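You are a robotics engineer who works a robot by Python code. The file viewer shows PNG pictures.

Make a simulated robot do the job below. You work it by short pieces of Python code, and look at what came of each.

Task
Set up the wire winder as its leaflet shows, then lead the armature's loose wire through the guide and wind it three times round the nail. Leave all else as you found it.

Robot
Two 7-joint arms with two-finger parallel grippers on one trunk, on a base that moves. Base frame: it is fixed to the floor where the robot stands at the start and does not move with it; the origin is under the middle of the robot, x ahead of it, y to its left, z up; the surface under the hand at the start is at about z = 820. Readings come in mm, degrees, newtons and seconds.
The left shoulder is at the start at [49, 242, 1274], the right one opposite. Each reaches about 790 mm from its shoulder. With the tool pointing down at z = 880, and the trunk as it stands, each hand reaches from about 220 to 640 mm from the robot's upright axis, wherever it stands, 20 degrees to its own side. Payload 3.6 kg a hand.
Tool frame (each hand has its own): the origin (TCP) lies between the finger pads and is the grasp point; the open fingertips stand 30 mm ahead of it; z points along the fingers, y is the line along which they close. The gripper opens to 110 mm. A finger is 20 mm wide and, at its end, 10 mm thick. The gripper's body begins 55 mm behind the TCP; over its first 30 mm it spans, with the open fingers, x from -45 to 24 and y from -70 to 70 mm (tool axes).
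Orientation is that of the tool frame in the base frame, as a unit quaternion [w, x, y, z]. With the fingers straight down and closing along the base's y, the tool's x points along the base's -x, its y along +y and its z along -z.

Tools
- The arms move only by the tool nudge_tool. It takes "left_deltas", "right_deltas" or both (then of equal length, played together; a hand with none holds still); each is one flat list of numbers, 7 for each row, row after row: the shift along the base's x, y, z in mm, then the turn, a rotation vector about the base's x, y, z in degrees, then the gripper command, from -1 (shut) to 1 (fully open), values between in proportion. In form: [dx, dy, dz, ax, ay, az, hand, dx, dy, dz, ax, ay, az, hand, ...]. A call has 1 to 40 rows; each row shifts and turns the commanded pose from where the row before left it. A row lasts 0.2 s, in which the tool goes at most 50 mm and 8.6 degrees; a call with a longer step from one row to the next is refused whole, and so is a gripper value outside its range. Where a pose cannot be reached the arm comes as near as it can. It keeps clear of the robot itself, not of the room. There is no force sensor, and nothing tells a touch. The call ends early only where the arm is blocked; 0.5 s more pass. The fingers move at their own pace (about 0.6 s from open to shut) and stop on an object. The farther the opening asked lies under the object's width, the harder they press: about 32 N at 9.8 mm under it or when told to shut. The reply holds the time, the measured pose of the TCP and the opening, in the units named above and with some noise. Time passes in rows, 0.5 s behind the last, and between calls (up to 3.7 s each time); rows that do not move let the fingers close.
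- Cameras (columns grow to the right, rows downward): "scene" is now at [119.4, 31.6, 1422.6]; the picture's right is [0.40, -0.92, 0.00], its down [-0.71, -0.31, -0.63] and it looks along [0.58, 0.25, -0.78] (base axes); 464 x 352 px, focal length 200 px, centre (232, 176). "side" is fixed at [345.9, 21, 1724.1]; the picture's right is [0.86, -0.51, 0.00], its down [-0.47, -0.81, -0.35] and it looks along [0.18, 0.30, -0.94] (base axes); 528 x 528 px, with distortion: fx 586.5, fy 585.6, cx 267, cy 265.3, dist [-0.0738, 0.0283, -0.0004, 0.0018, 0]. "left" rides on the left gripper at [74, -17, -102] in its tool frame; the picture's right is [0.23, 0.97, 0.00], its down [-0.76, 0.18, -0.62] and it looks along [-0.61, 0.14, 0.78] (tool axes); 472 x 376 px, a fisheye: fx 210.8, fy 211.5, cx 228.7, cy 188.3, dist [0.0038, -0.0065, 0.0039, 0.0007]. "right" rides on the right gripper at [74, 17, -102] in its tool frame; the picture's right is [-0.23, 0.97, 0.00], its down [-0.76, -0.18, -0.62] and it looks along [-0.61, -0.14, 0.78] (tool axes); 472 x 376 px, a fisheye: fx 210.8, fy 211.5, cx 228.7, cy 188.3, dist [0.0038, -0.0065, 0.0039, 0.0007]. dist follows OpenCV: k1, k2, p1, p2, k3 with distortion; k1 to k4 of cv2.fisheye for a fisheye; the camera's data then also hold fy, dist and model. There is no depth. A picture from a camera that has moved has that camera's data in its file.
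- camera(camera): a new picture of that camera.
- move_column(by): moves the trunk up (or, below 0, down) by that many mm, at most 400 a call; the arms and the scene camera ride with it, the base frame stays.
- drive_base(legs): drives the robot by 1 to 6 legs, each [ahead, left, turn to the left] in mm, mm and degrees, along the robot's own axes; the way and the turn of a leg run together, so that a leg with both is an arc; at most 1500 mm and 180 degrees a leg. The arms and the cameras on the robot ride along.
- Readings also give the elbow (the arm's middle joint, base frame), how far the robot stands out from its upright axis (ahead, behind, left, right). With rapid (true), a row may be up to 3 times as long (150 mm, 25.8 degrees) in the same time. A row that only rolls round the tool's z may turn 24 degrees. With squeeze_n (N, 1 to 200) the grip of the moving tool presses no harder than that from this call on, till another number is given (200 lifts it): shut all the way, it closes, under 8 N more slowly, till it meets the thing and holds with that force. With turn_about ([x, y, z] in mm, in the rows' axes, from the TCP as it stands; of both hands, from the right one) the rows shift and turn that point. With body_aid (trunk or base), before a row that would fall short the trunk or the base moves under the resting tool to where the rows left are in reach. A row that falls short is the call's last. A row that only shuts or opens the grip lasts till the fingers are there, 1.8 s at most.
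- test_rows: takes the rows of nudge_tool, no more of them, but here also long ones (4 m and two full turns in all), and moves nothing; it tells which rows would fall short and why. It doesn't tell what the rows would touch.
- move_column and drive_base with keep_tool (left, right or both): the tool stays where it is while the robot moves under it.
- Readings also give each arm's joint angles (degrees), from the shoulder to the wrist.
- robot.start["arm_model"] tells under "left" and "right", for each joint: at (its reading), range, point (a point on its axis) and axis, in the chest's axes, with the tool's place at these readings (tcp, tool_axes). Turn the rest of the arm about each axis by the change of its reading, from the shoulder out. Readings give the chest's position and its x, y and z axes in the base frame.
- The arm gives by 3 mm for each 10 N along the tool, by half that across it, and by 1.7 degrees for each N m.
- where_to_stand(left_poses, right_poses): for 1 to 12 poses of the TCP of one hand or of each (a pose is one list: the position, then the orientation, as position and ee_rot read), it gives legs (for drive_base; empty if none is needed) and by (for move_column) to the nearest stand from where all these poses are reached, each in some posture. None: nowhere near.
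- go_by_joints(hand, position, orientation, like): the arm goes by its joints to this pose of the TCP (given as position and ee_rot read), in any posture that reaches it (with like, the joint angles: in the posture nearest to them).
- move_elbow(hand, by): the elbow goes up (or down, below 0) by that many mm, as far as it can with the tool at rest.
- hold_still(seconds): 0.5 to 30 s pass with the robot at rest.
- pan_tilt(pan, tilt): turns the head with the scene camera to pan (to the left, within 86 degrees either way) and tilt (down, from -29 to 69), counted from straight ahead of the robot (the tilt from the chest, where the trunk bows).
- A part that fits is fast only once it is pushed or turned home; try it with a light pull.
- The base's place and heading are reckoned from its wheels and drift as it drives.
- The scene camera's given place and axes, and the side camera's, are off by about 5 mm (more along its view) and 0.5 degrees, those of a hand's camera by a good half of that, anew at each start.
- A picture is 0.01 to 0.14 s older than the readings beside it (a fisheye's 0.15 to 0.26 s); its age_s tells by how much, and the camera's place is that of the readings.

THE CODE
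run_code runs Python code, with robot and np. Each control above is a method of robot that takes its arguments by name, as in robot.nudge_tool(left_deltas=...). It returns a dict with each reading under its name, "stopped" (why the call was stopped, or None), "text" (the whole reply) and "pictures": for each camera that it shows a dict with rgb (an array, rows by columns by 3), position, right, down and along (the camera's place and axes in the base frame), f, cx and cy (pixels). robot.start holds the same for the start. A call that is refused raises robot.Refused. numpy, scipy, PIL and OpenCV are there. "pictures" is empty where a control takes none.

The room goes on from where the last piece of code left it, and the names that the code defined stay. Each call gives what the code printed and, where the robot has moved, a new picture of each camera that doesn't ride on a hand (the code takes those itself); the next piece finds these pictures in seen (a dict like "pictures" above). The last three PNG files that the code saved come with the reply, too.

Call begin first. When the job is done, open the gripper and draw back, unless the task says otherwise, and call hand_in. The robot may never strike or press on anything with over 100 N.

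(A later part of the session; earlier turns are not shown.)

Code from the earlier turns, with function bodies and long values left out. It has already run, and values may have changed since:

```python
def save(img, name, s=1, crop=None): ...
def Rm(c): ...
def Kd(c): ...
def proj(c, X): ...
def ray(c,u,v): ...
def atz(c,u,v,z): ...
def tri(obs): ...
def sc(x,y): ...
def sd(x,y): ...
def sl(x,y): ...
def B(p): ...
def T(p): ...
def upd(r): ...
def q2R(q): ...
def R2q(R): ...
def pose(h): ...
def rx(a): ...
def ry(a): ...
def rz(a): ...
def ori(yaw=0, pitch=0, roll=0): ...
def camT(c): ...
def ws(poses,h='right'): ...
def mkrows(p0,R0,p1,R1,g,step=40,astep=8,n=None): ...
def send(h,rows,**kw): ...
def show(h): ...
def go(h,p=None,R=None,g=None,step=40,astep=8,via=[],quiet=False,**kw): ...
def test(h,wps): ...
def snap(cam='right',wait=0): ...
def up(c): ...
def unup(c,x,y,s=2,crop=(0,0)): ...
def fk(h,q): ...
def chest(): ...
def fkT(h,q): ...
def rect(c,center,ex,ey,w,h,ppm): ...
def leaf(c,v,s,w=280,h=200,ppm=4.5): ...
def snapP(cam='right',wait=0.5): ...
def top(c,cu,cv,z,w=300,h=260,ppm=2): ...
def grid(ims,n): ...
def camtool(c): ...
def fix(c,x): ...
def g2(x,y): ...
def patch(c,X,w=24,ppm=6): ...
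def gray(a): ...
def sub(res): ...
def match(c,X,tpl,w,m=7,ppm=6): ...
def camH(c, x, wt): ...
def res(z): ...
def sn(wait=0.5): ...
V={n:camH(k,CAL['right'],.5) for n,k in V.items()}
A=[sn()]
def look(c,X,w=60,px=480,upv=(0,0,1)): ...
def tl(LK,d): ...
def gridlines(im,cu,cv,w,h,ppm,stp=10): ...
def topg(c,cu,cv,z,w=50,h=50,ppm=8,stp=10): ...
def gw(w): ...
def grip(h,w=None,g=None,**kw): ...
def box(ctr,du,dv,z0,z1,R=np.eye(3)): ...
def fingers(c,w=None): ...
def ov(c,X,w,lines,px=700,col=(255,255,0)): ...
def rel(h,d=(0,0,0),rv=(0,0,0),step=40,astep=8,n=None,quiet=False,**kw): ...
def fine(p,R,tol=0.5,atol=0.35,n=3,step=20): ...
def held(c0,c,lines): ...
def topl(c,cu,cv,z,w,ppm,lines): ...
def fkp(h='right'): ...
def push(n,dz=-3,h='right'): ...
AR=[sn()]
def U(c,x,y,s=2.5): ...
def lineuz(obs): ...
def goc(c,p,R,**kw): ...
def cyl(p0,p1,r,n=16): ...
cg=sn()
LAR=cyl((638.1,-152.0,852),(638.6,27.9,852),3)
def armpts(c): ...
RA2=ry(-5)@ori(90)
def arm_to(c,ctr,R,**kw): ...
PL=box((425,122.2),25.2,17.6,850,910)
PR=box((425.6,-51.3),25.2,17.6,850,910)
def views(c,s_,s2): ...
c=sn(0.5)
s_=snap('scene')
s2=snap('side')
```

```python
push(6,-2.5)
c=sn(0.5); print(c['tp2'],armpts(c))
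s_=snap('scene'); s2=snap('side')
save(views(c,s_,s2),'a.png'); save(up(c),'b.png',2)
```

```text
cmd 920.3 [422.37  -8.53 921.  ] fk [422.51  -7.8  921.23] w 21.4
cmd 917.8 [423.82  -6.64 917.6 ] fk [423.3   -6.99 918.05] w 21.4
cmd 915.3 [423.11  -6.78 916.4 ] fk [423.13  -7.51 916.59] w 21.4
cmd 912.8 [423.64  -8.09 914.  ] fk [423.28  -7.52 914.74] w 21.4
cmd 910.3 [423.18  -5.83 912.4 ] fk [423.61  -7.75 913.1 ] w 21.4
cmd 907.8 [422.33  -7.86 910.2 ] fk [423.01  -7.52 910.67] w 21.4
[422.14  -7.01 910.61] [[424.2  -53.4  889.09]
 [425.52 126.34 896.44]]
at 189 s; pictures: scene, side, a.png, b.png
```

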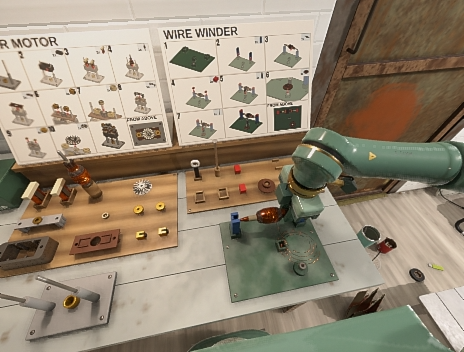

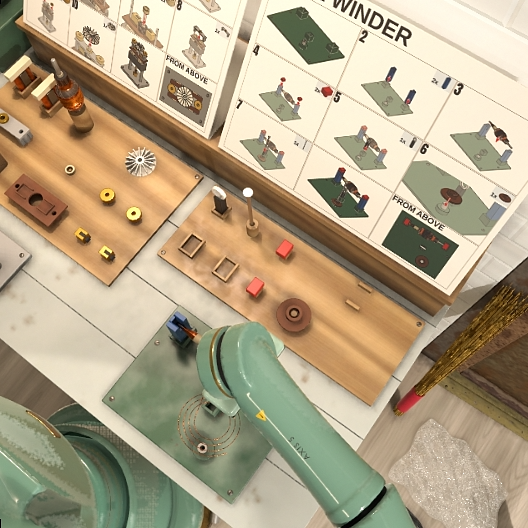

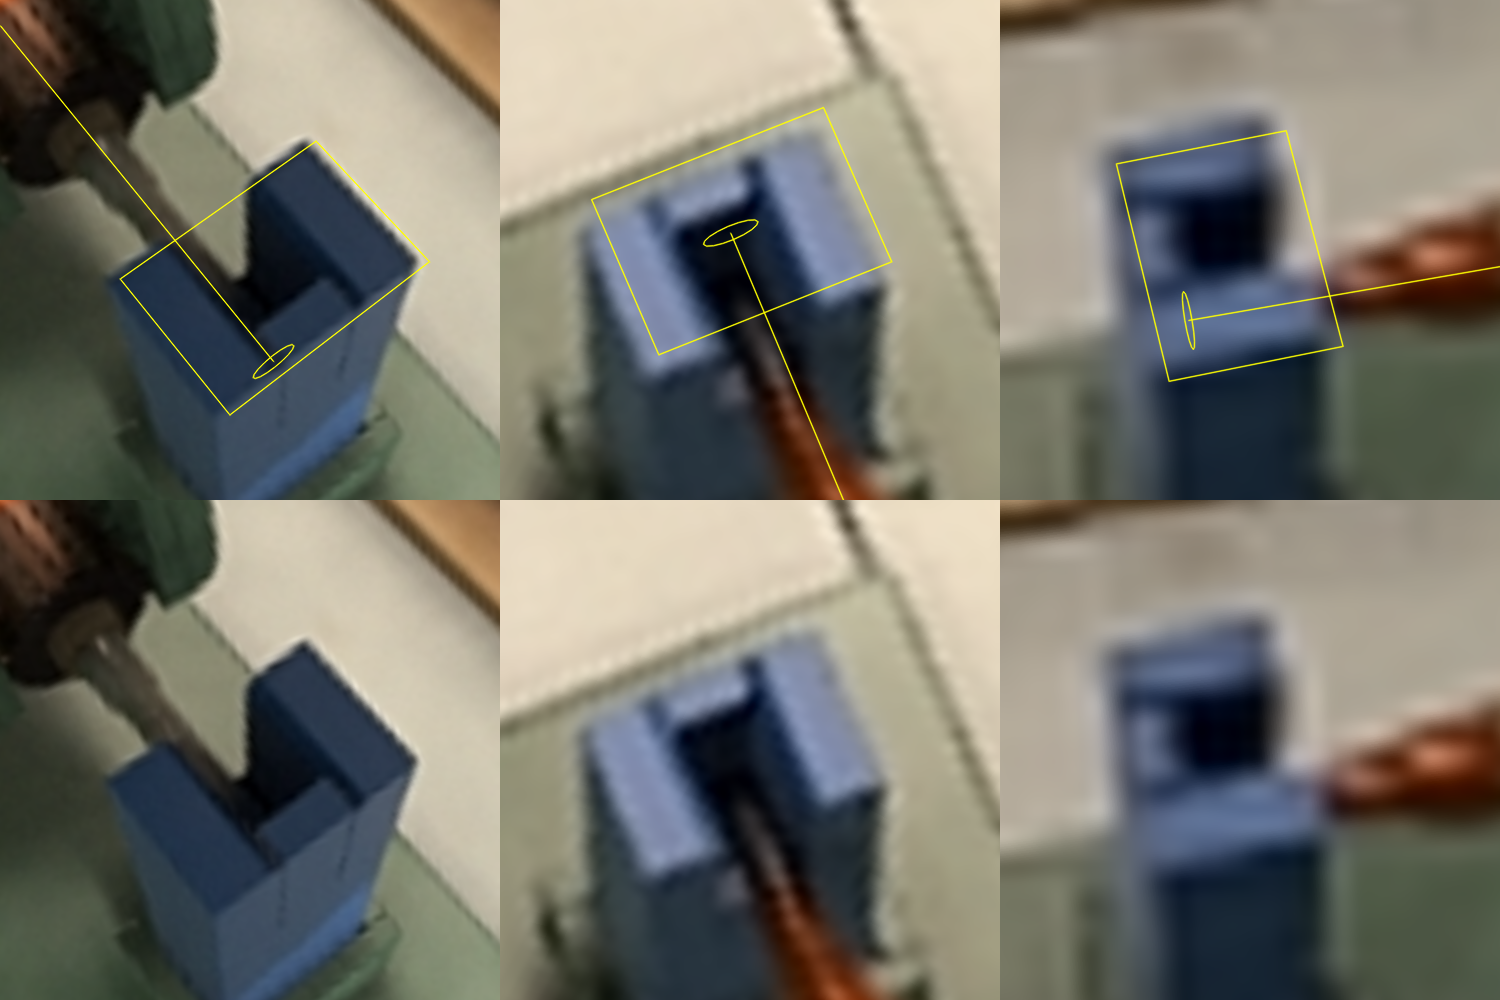

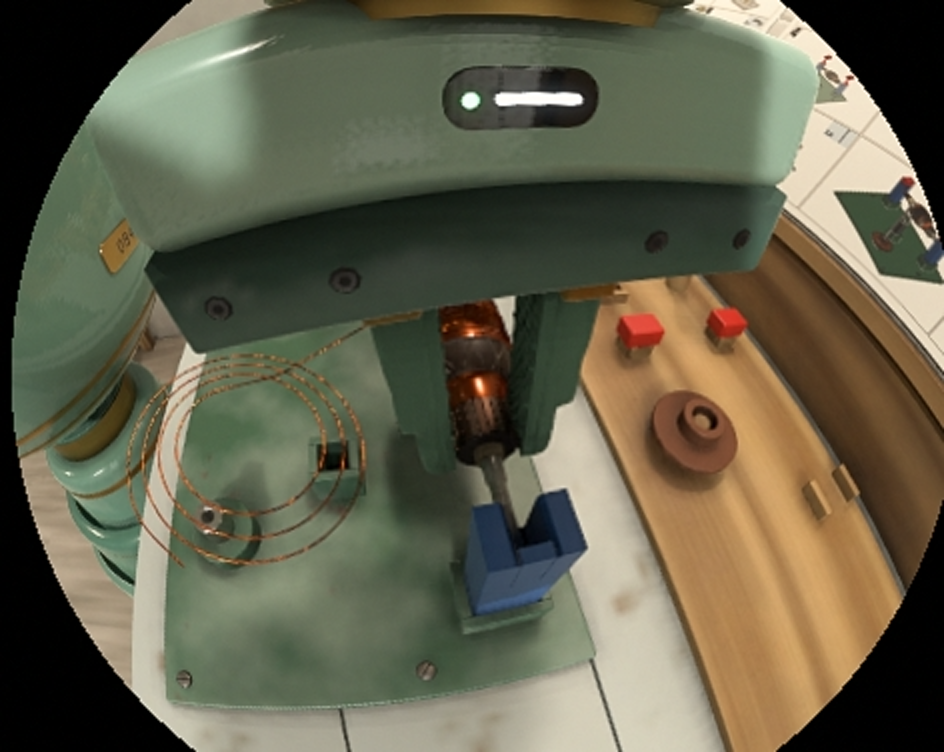

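```python
push(1,-1.5)
grip('right',34)
upd(robot.hold_still(seconds=1))
rel('right',(-4,0,50),step=15)
c=sn(1.0); save(up(c),'a.png',2.5); W=[c]
go('right',(420,30,1000),ori(-180),via=[((430,0,1000),ori(-270))]); W.append(sn())
save(topg(W[1],380,35,892,260,200,5,20),'b.png')
```

```text
cmd 908.7 [422.31  -7.63 910.2 ] fk [423.26  -7.63 911.5 ] w 21.4
width 34.1
right p [419.21  -7.52 956.7 ] yaw,pitch,roll [90.2   1.63 -4.97] w 34.1 j [80.9, 52.6, -76.8, 134.2, -141.6, 115.6, 130.8]
right p [ 421.31   29.05 1001.1 ] yaw,pitch,roll [179.83  -0.11   0.02] w 34.1 j [99.6, 43.8, -87.9, 128.7, -124.5, 111.9, 48.4]
at 197 s; pictures: scene, side, a.png, b.png
```

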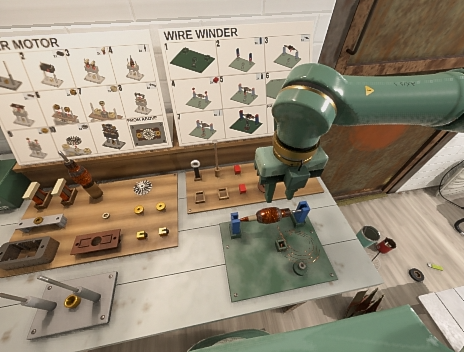

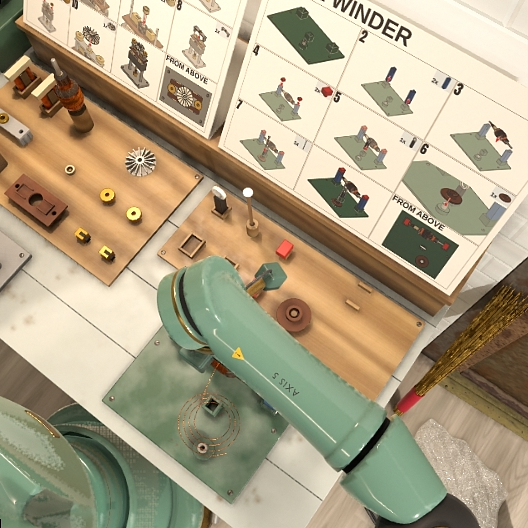

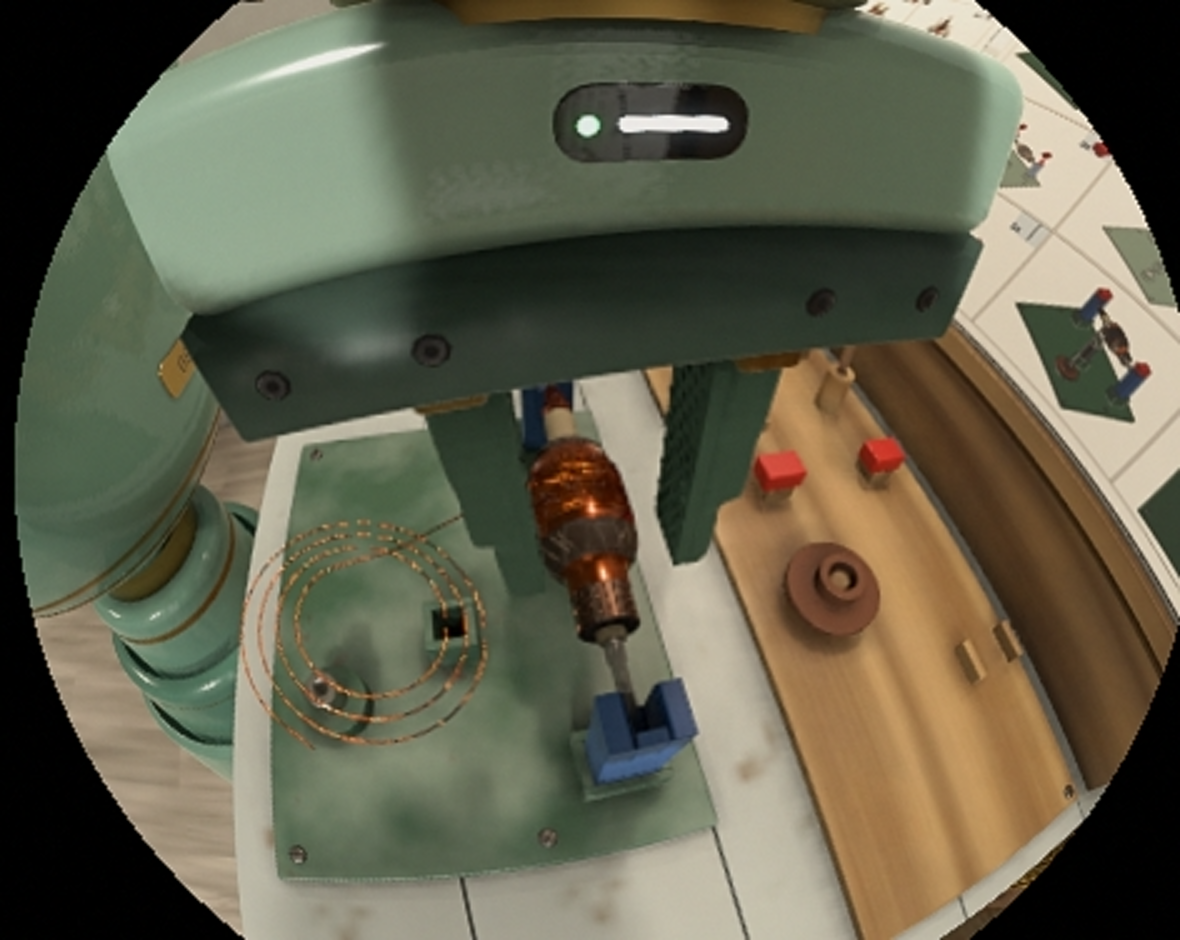

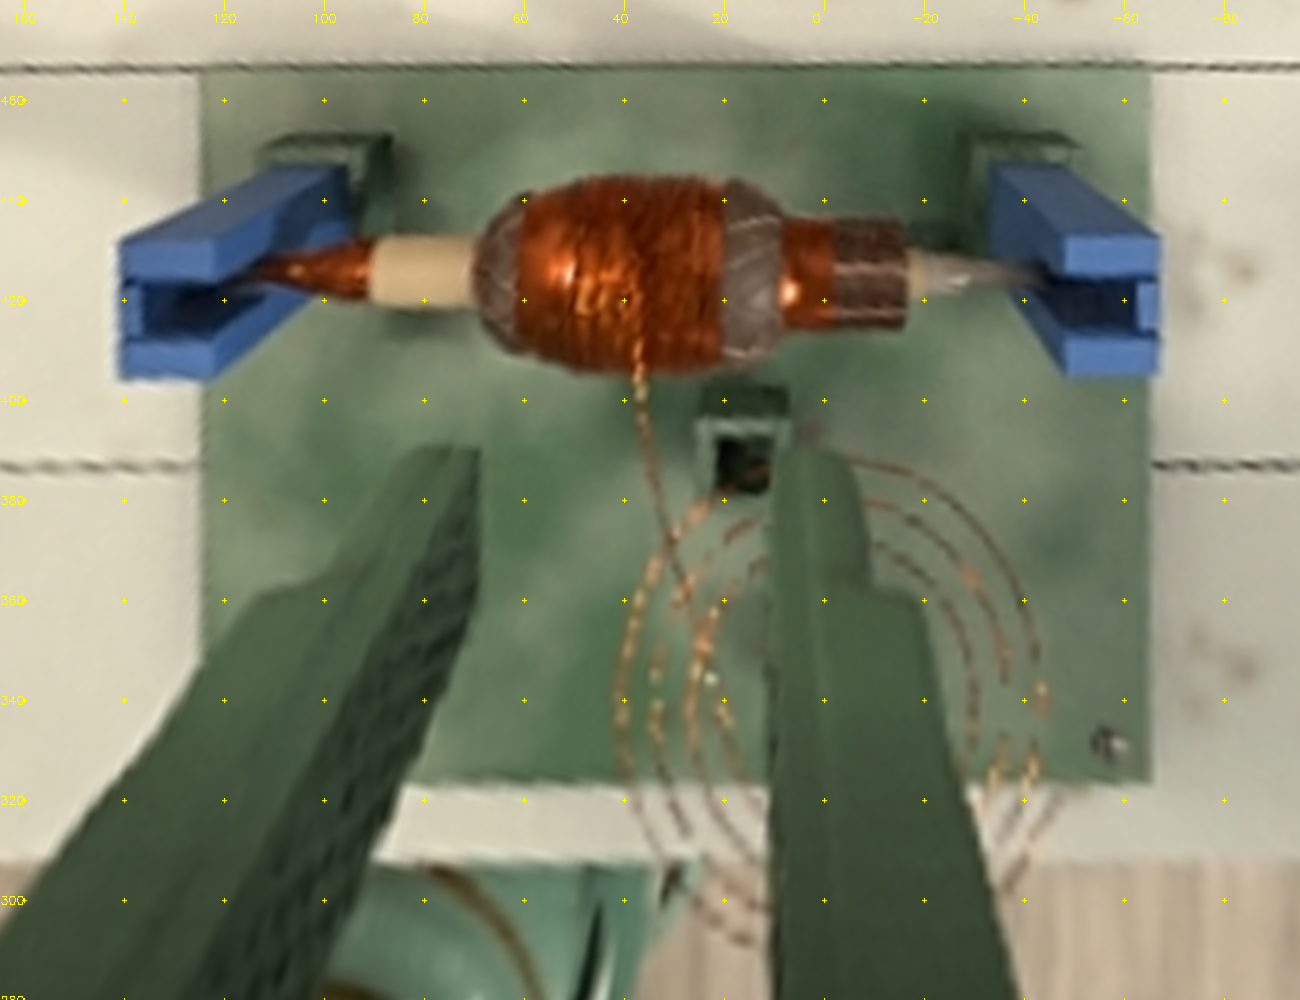

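```python
grip('right',110)
go('right',(500,30,1000),ori(0),via=[((470,30,1000),ori(-90))],quiet=True)
go('right',(590,30,925),ori(-10,35),via=[((560,30,1000),ori(-10,35))])
CP=[sn()]
go('right',(570,10,905),ori(-10,15)); CP.append(sn())
go('right',(625,20,910),ori(-10,15)); CP.append(sn())
LK=[look(k,X,50,380) for X in[(546,67,850),(626,72,850)] for k in [CP[0],CP[1],CP[2],c]]
save(grid([l[0] for l in LK],4),'a.png')
save(up(CP[0]),'b.png',2)
```

```text
width 110.1
right p [589.72  30.42 925.1 ] yaw,pitch,roll [-10.52  34.91   0.08] w 110.1 j [106.9, 31.3, -118.1, 110.6, -153.0, 81.6, -99.8]
right p [571.68   9.82 903.  ] yaw,pitch,roll [-9.91 15.03 -0.09] w 110.1 j [105.2, 34.8, -114.9, 103.1, -127.7, 77.5, -118.7]
right p [623.77  20.06 911.1 ] yaw,pitch,roll [-9.9  14.9  -0.19] w 110.1 j [104.1, 28.6, -113.0, 88.4, -121.4, 76.7, -127.9]
at 209 s; pictures: scene, side, a.png, b.png
```

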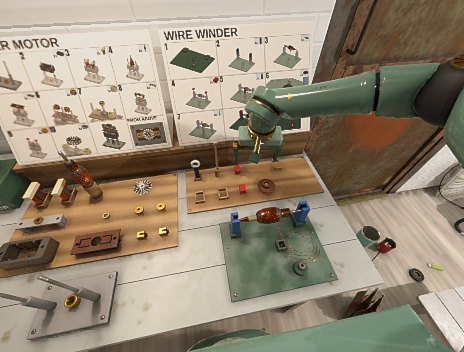

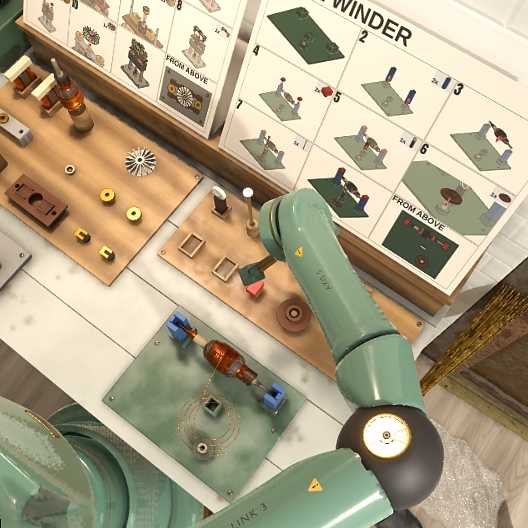

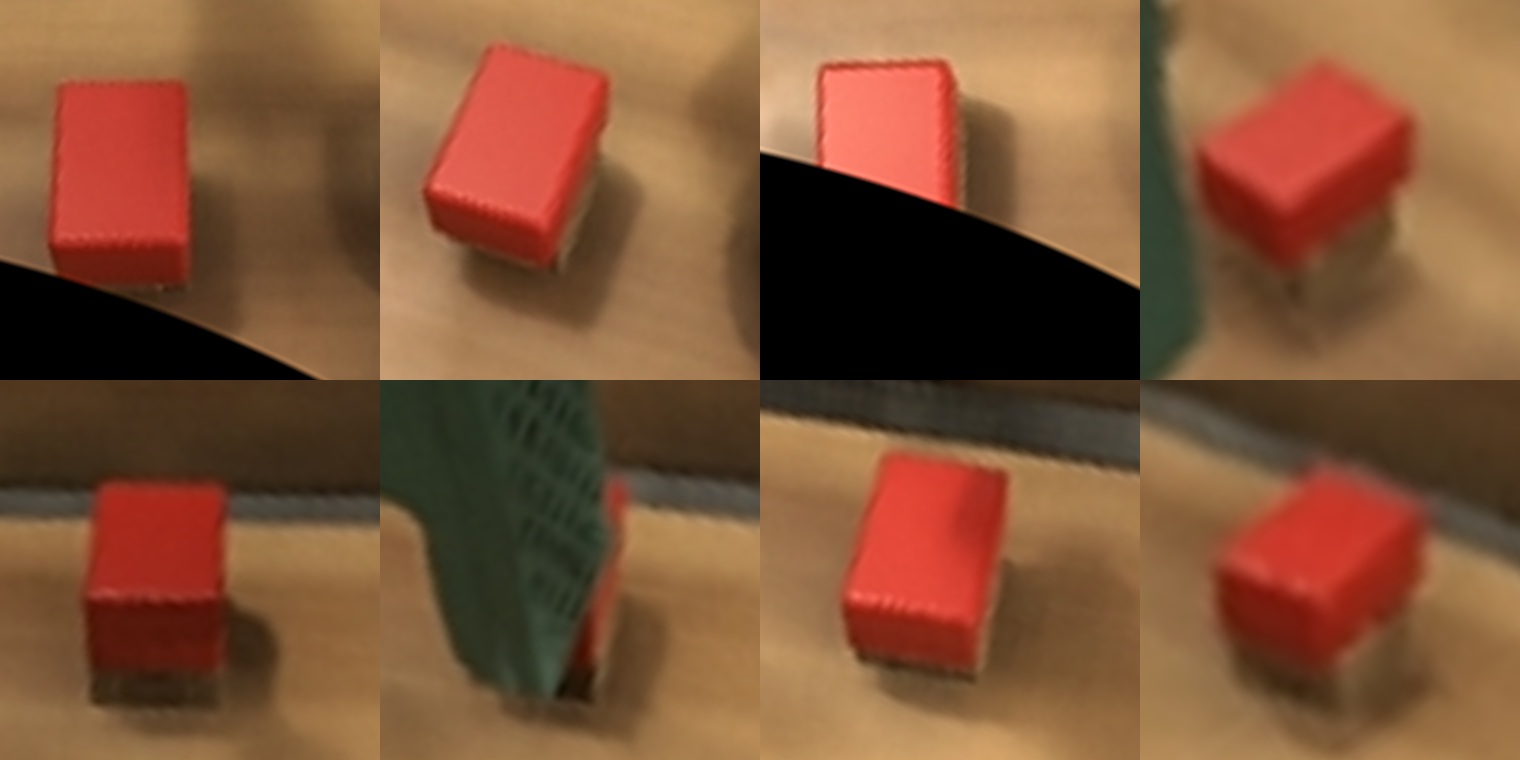

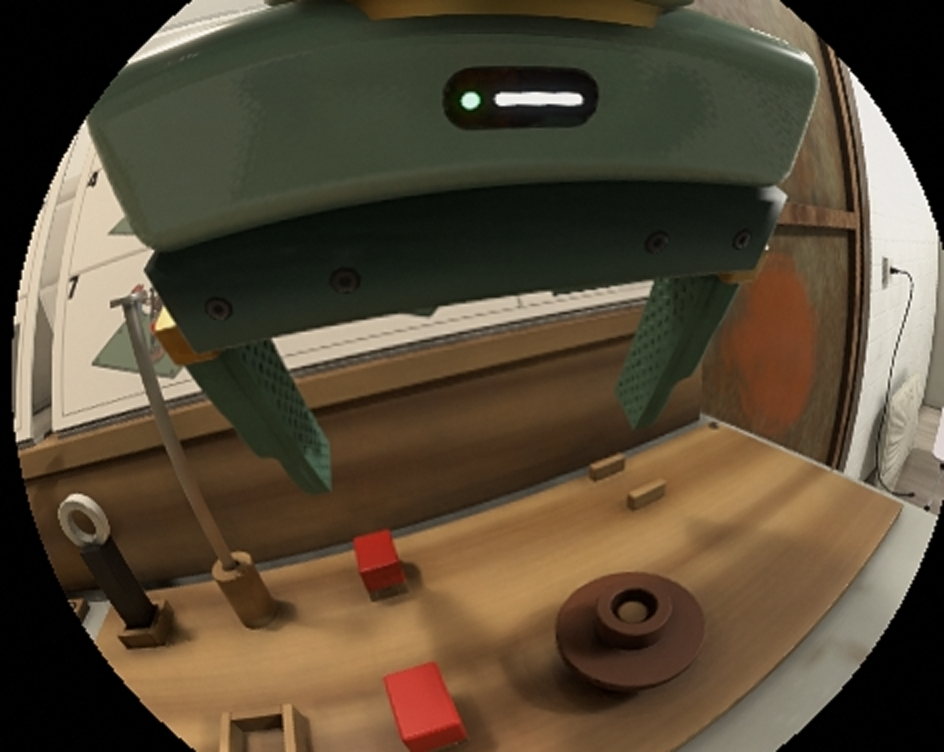

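```python
c1_=tl(LK,{'fl':[(0,60,82),(1,110,44),(2,60,64)],'fr':[(0,187,80),(1,229,72),(2,190,58),(3,274,112)],'nl':[(0,50,238),(1,44,187),(3,58,146)],'nr':[(0,188,238),(1,168,224),(3,145,208)]})
c2_=tl(LK,{'fl':[(4,100,102),(6,122,72)],'fr':[(4,225,102),(6,246,92),(7,288,132)],'nl':[(4,86,214),(6,83,212),(7,76,182)],'nr':[(4,225,217),(6,222,226),(7,185,218)]})
print(np.mean(list(c1_.values()),0),np.mean(list(c2_.values()),0))
save(grid([topg(k,u,v,852,50,50,7) for u,v in[(550,71),(630,71)] for k in [V['b'],CP[0],CP[1],AR[1]]],4),'a.png')
```

```text
fl [562.98  84.74 851.11] [array([-0.2,  0.3]), array([-0.4, -0.3]), array([ 0.7, -0.1])]
fr [562.79  67.23 852.66] [array([0.4, 1.1]), array([-0.7, -0.7]), array([ 0.8, -0.6]), array([-0.1, -0.2])]
nl [539.1   84.9  850.59] [array([0.4, 0.7]), array([-0.2, -0.6]), array([ 0., -0.])]
nr [538.62  67.44 851.63] [array([0.8, 0.8]), array([-0.6, -1.2]), array([-0.2,  0. ])]
fl [641.32  84.76 853.  ] [array([-0.2, -0. ]), array([0.2, 0. ])]
fr [642.66  67.39 851.75] [array([-0.4, -0.6]), array([0. , 0.4]), array([-0. ,  0.3])]
nl [618.98  84.89 850.8 ] [array([-0.3, -0.4]), array([ 0.2, -0.3]), array([-0.3,  0.1])]
nr [619.16  67.2  851.68] [array([0.1, 0.6]), array([ 0.5, -1.3]), array([-0.4, -0.2])]
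[550.87  76.08 851.5 ] [630.53  76.06 851.81]
at 209 s; pictures: a.png
```

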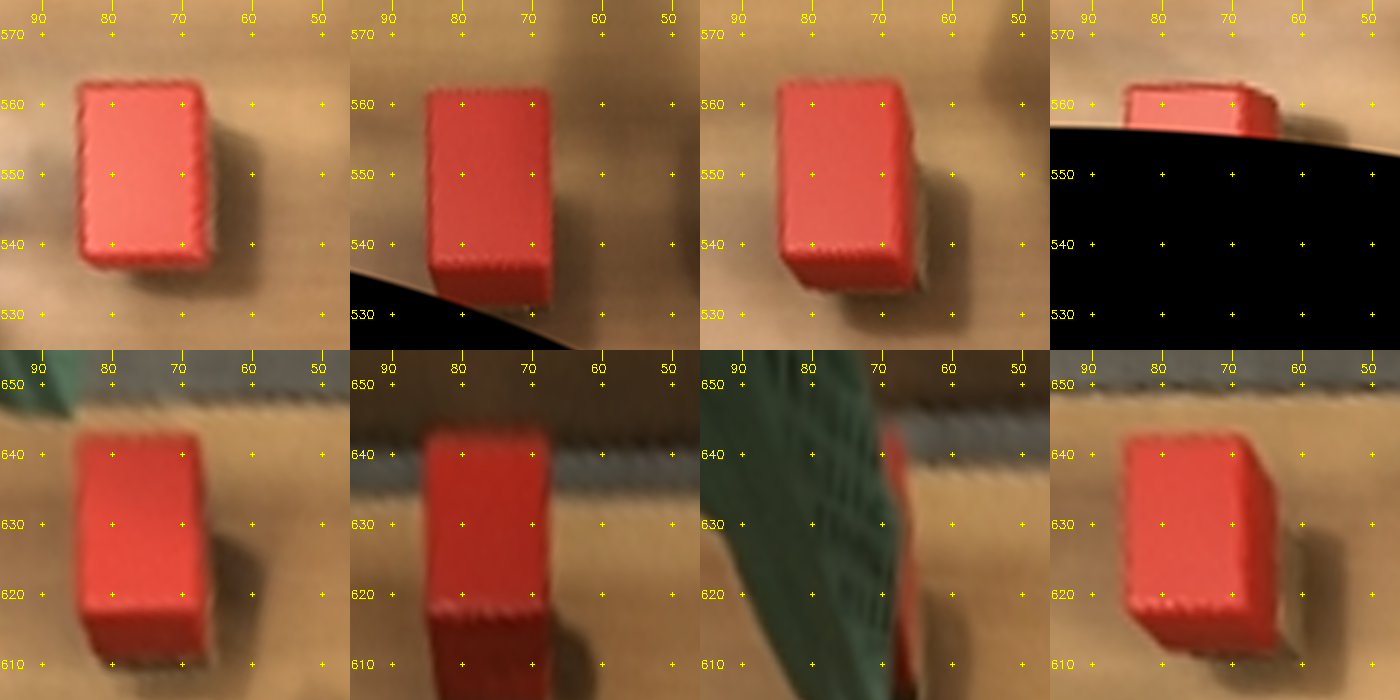

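```python
grip('right',38)
go('right',(550.3,76,905),ori(0),via=[((560,30,930),ori(0))])
c=sn(); im1=topg(c,550,76,852,50,50,10)
goc(c,(550.3,76,871.5),ori(0),step=10)
c=sn(); print(c['tp2'])
save(np.hstack([im1,topg(c,550,76,852,50,50,10),ov(c,(550,76,850),60,box((550.3,76),25.4,17.7,840,852)+fingers(c),500)]),'a.png')
```

```text
width 37.7
right p [550.76  75.43 905.7 ] yaw,pitch,roll [ 0.17 -0.02 -0.11] w 37.7 j [103.8, 23.9, -111.7, 92.0, -109.9, 83.4, -137.7]
right p [551.29  76.94 872.1 ] yaw,pitch,roll [ 0.06 -0.14 -0.09] w 37.7 j [99.9, 23.0, -112.8, 90.0, -111.7, 80.1, -136.4]
[551.03  76.95 871.85]
at 213 s; pictures: scene, side, a.png
```

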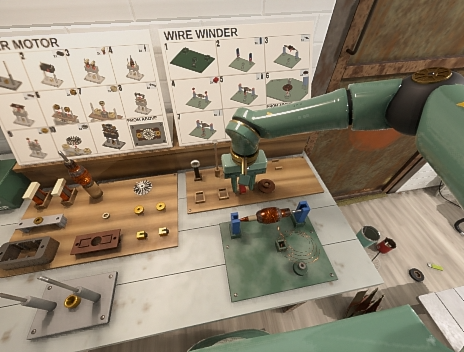

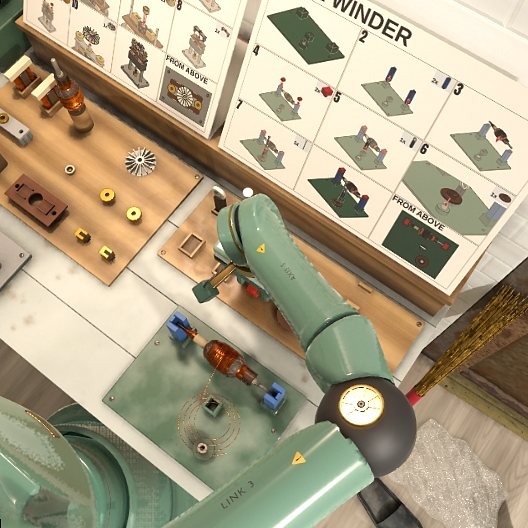

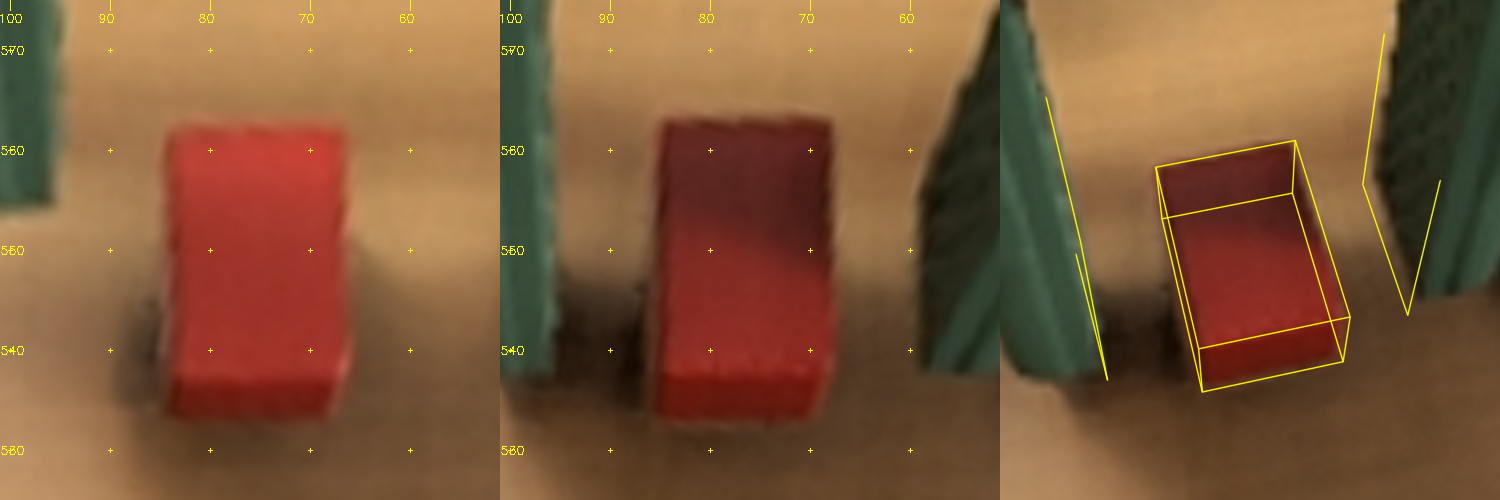

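```python
rel('right',(-0.4,-0.6,-0.8),n=1,quiet=True)
grip('right',g=-1)
cg=sn(); print(cg['tp2']); im0=topg(cg,550,76,852,50,50,10)
rel('right',(0,0,16),step=5); rel('right',(45,-10,25),step=20)
c=sn(); 
save(np.hstack([im0,topg(c,550,76,838,50,50,10),topg(c,550,76,828,50,50,10)]),'a.png')
save(up(c),'b.png',2)
```

```text
width 16.9
[551.15  75.48 870.58]
right p [551.24  76.31 886.  ] yaw,pitch,roll [ 0.06 -0.05 -0.22] w 16.9 j [101.7, 23.6, -112.4, 91.3, -111.0, 81.4, -136.7]
right p [594.14  66.33 911.5 ] yaw,pitch,roll [ 0.17  0.22 -0.05] w 16.9 j [103.6, 21.3, -111.7, 80.6, -106.6, 84.3, -147.4]
at 217 s; pictures: scene, side, a.png, b.png
```

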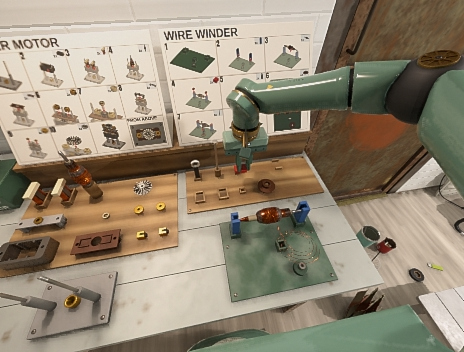

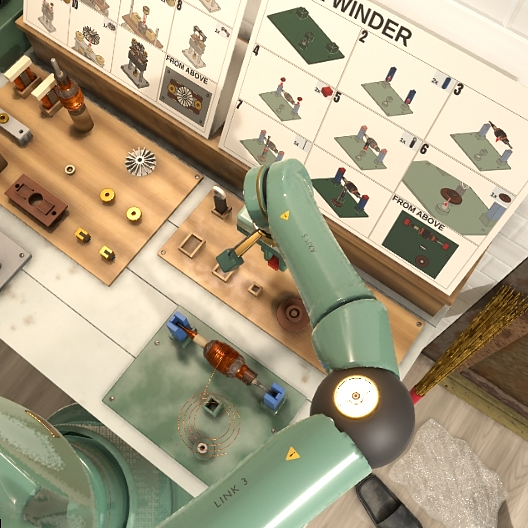

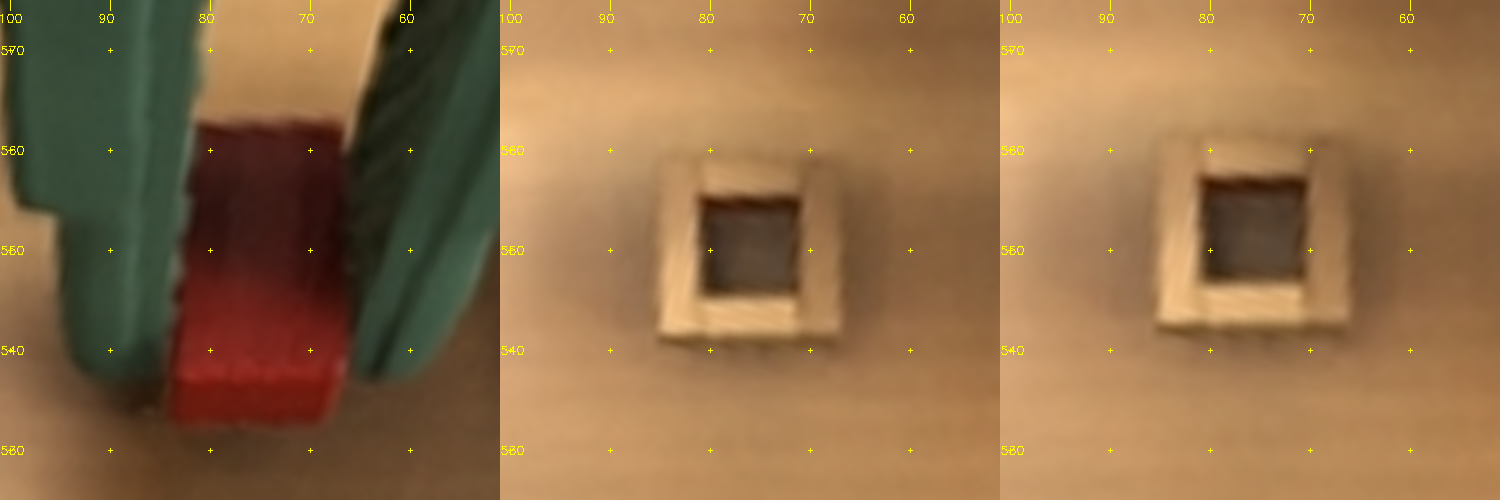

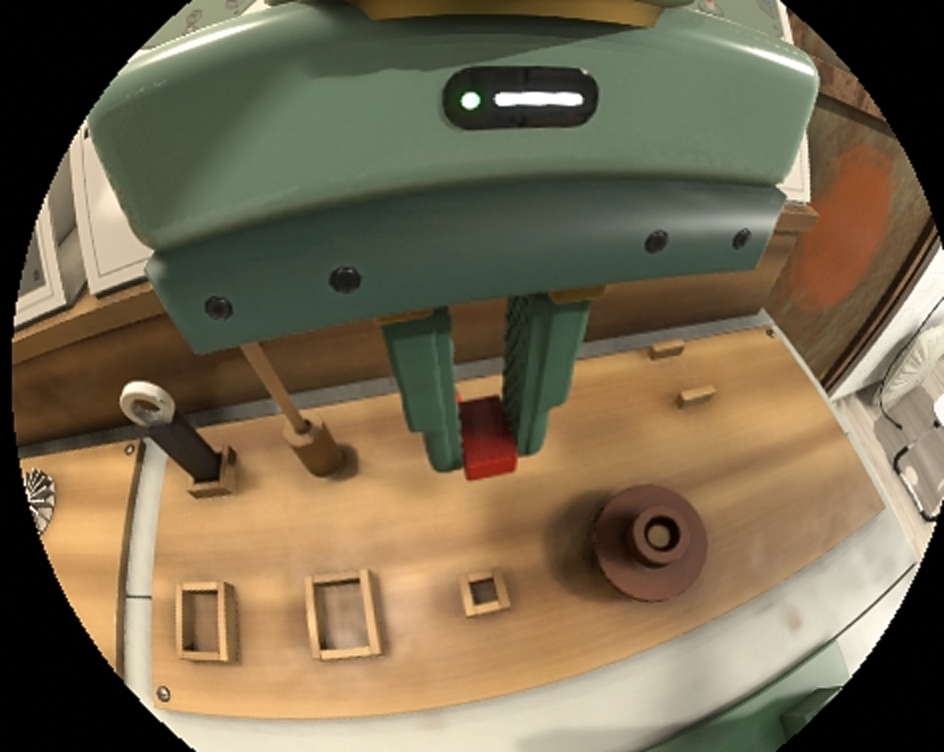

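```python
LC=box((550.4,75.4),25.4,17.2,840,852)+box((550.4,75.4),8,8,828,840)
go('right',(426.3,-51.3,975),ori(0),via=[((560,50,915),None),((540,30,975),ori(0))])
c=sn(); print(c['tp2']); im0=topg(c,425,-51,910,50,50,10)
goc(c,(426.3,-51.3,957),ori(0),step=10)
c=sn(); print(c['tp2'])
L=held(cg,c,LC)
save(np.hstack([im0,topl(c,425,-51,910,50,10,[L[0],L[6]]),ov(c,(425,-51,920),60,L,500)]),'a.png')
```

```text
right p [428.97 -52.02 974.2 ] yaw,pitch,roll [-0.41 -0.31  0.18] w 16.9 j [119.5, 56.7, -116.4, 129.7, -113.4, 90.6, -136.7]
[428.89 -51.84 974.21]
right p [425.94 -51.72 956.5 ] yaw,pitch,roll [0.28 0.25 0.07] w 16.9 j [117.2, 56.6, -117.4, 130.4, -116.1, 88.5, -134.8]
[425.02 -51.45 957.1 ]
at 221 s; pictures: scene, side, a.png
```

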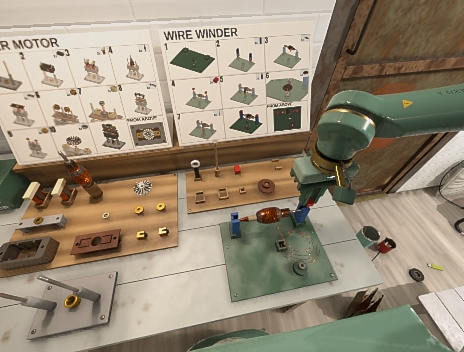

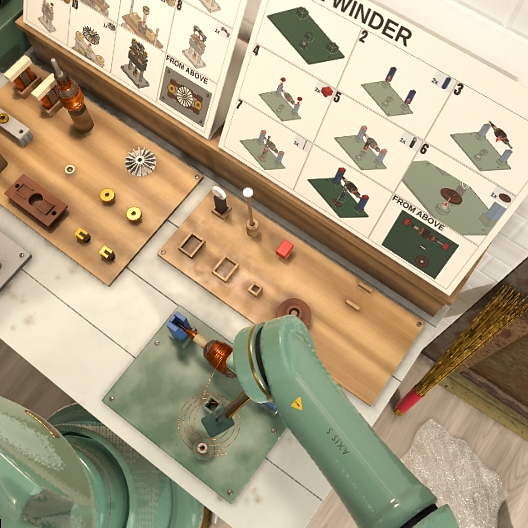

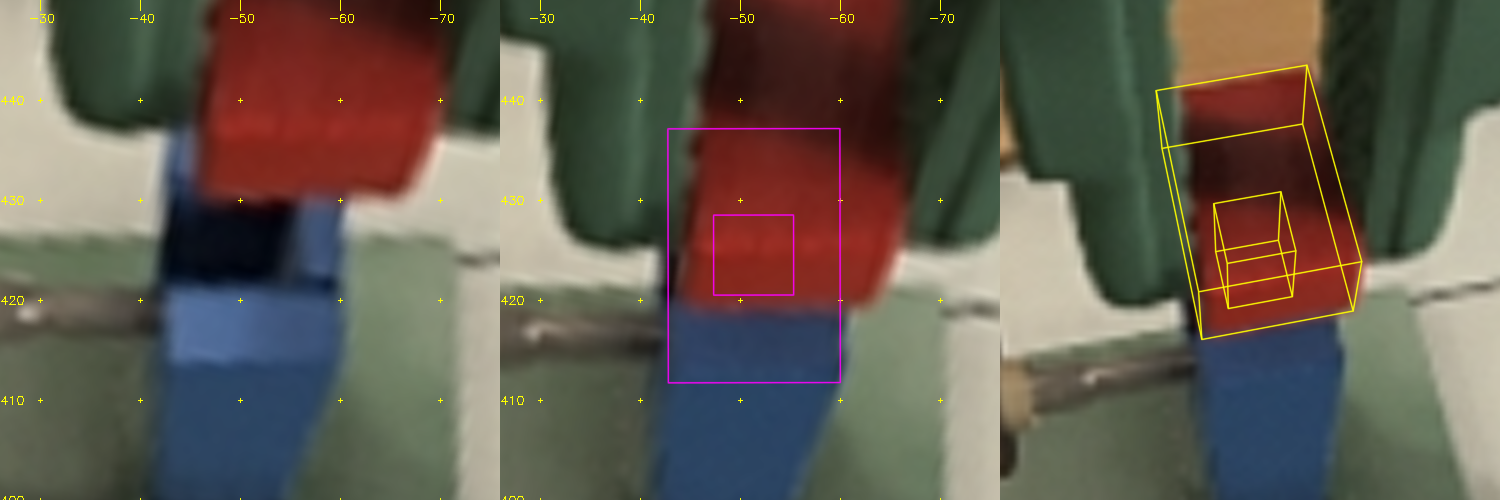

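```python
rel('right',(1.3,0.4,-2),n=1)
push(4,-2.5)
c=sn(); print(c['tp2'])
L=held(cg,c,LC)
save(np.hstack([topl(c,425,-51,910,50,10,[L[0],L[6]]),ov(c,(425,-51,915),60,L,500)]),'a.png')
```

```text
right p [425.91 -51.81 954.2 ] yaw,pitch,roll [0.28 0.25 0.07] w 16.9 j [116.8, 56.4, -117.5, 130.0, -116.3, 88.2, -134.9]
cmd 951.7 [426.55 -51.32 952.4 ] fk [426.4 -51.5 952.2] w 16.9
cmd 949.2 [424.84 -51.25 951.3 ] fk [426.18 -51.02 950.15] w 16.9
cmd 946.7 [427.05 -51.43 948.2 ] fk [427.79 -51.72 948.09] w 16.9
cmd 944.2 [425.92 -51.28 946.3 ] fk [427.34 -51.31 945.53] w 16.9
[426.68 -51.54 946.77]
at 225 s; pictures: scene, side, a.png
```

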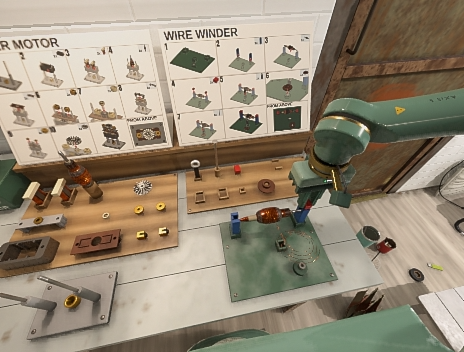

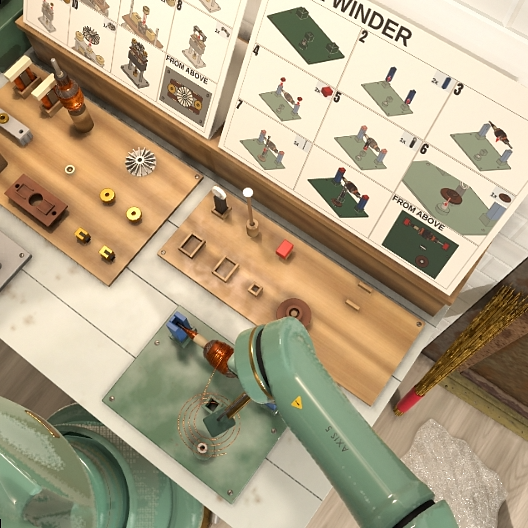

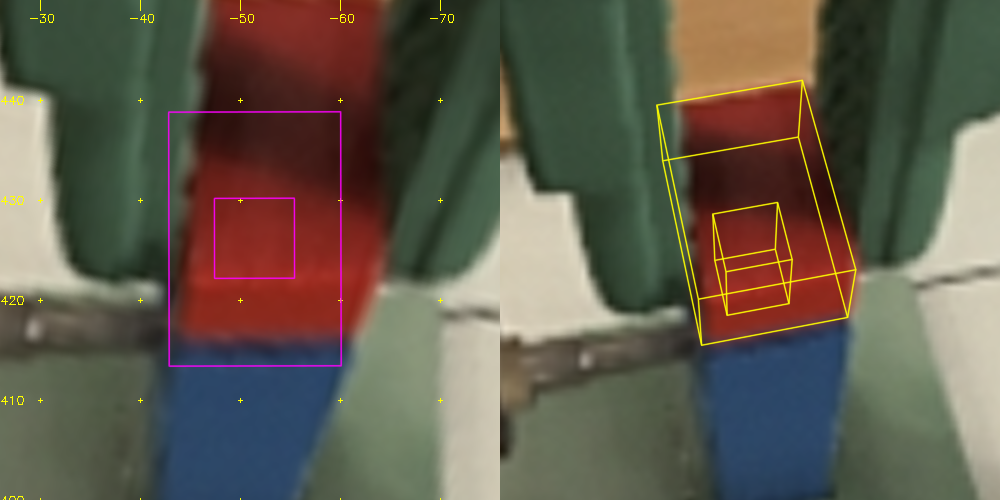

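```python
push(6,-2)
c=sn(); print(c['tp2'])
L=held(cg,c,LC)
save(np.hstack([topl(c,425,-51,910,50,10,[L[0],L[6]]),ov(c,(425,-51,915),60,L,500)]),'a.png')
```

```text
cmd 944.4 [426.62 -50.38 944.6 ] fk [426.46 -51.33 943.98] w 16.9
cmd 942.4 [426.77 -50.55 941.7 ] fk [426.38 -50.92 941.97] w 16.9
cmd 940.4 [425.69 -50.53 941.1 ] fk [427.08 -51.29 940.16] w 16.9
cmd 938.4 [425.41 -50.41 941.  ] fk [427.08 -50.99 940.18] w 16.9
cmd 936.4 [425.71 -50.21 941.  ] fk [425.45 -51.65 941.31] w 16.8
cmd 934.4 [425.48 -50.   941.  ] fk [425.42 -51.15 941.35] w 16.8
[426.63 -50.11 941.29]
at 229 s; pictures: scene, side, a.png
```

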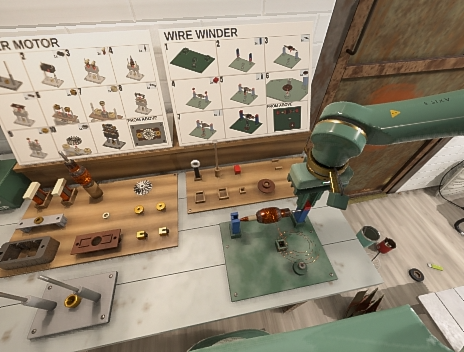

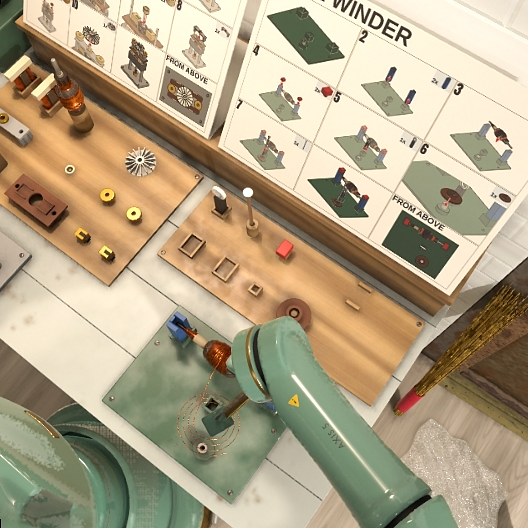

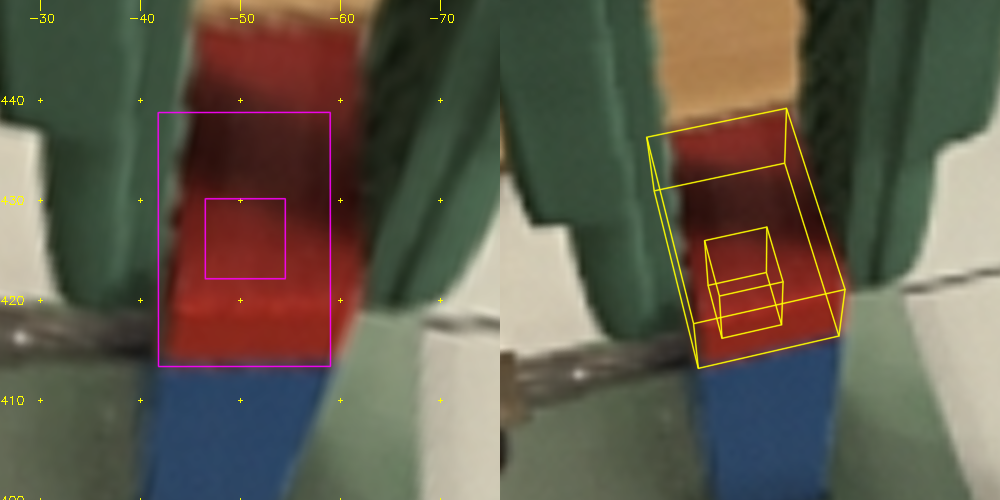

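```python
push(3,3.4)
c=sn(); im0=ov(c,(425,-51,900),80,[],600)
push(4,-3)
c=sn(); save(np.hstack([im0,ov(c,(425,-51,900),80,[],600)]),'a.png')
```

```text
cmd 944.4 [425.48 -50.   941.  ] fk [425.81 -50.82 941.79] w 16.8
cmd 947.8 [425.65 -49.86 940.4 ] fk [425.95 -50.33 941.01] w 16.8
cmd 951.2 [426.16 -50.18 943.1 ] fk [426.53 -50.79 943.14] w 16.8
cmd 940.1 [425.97 -51.41 940.4 ] fk [426.42 -50.71 941.2 ] w 16.8
cmd 937.1 [426.42 -51.38 940.2 ] fk [426.98 -50.54 940.95] w 16.8
cmd 934.1 [426.49 -51.19 940.2 ] fk [425.69 -50.91 939.65] w 16.8
cmd 931.1 [426.23 -51.3  940.2 ] fk [425.8  -50.79 939.78] w 16.8
at 235 s; pictures: scene, side, a.png
```

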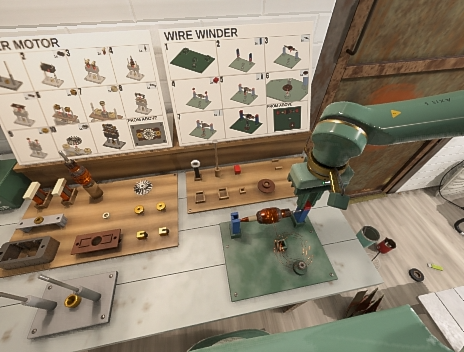

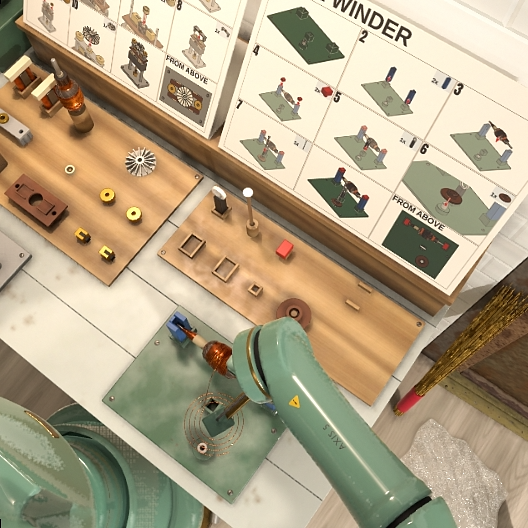

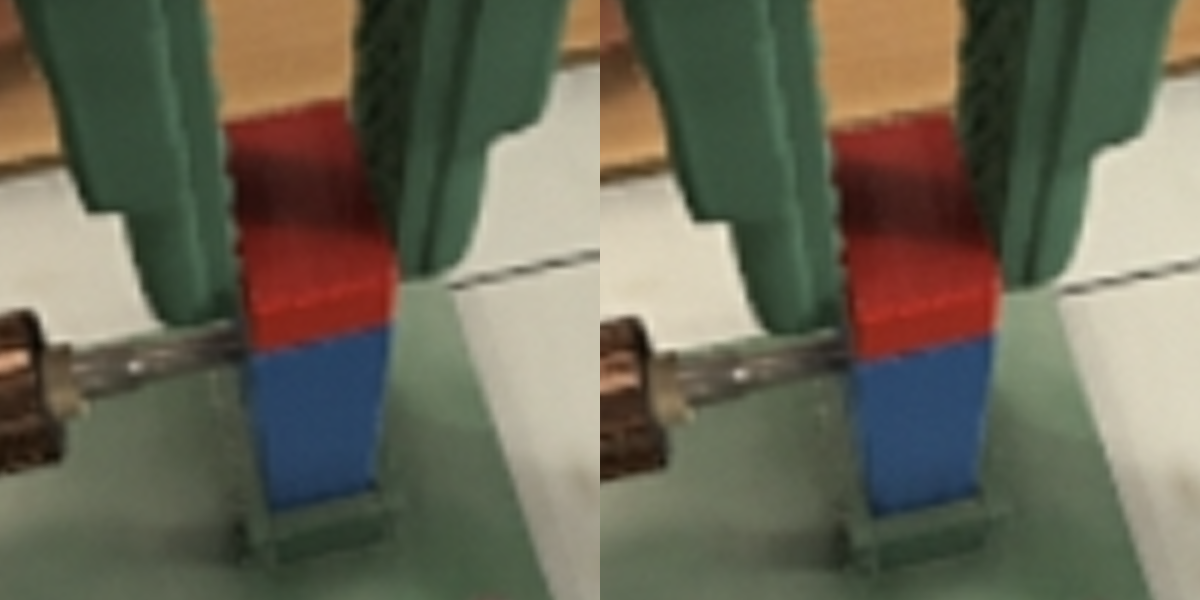

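```python
rel('right',(0,0,7),n=2)
grip('right',38)
rel('right',(0,0,40),step=15)
c=sn(); save(up(c),'a.png',2)
LK=[look(k,X,60,380) for X in[(624,136,972),(624,136,855)] for k in [V['a'],V['b'],A[2],CP[0]]]
save(grid([l[0] for l in LK],4),'b.png')
```

```text
right p [426.15 -51.48 940.3 ] yaw,pitch,roll [ 0.28  0.27 -0.41] w 16.8 j [114.6, 55.7, -118.1, 129.7, -118.4, 87.0, -133.4]
width 37.7
right p [425.09 -50.93 979.8 ] yaw,pitch,roll [ 0.42  0.18 -0.27] w 37.7 j [119.8, 56.6, -115.6, 130.5, -114.0, 91.8, -136.7]
at 238 s; pictures: scene, side, a.png, b.png
```

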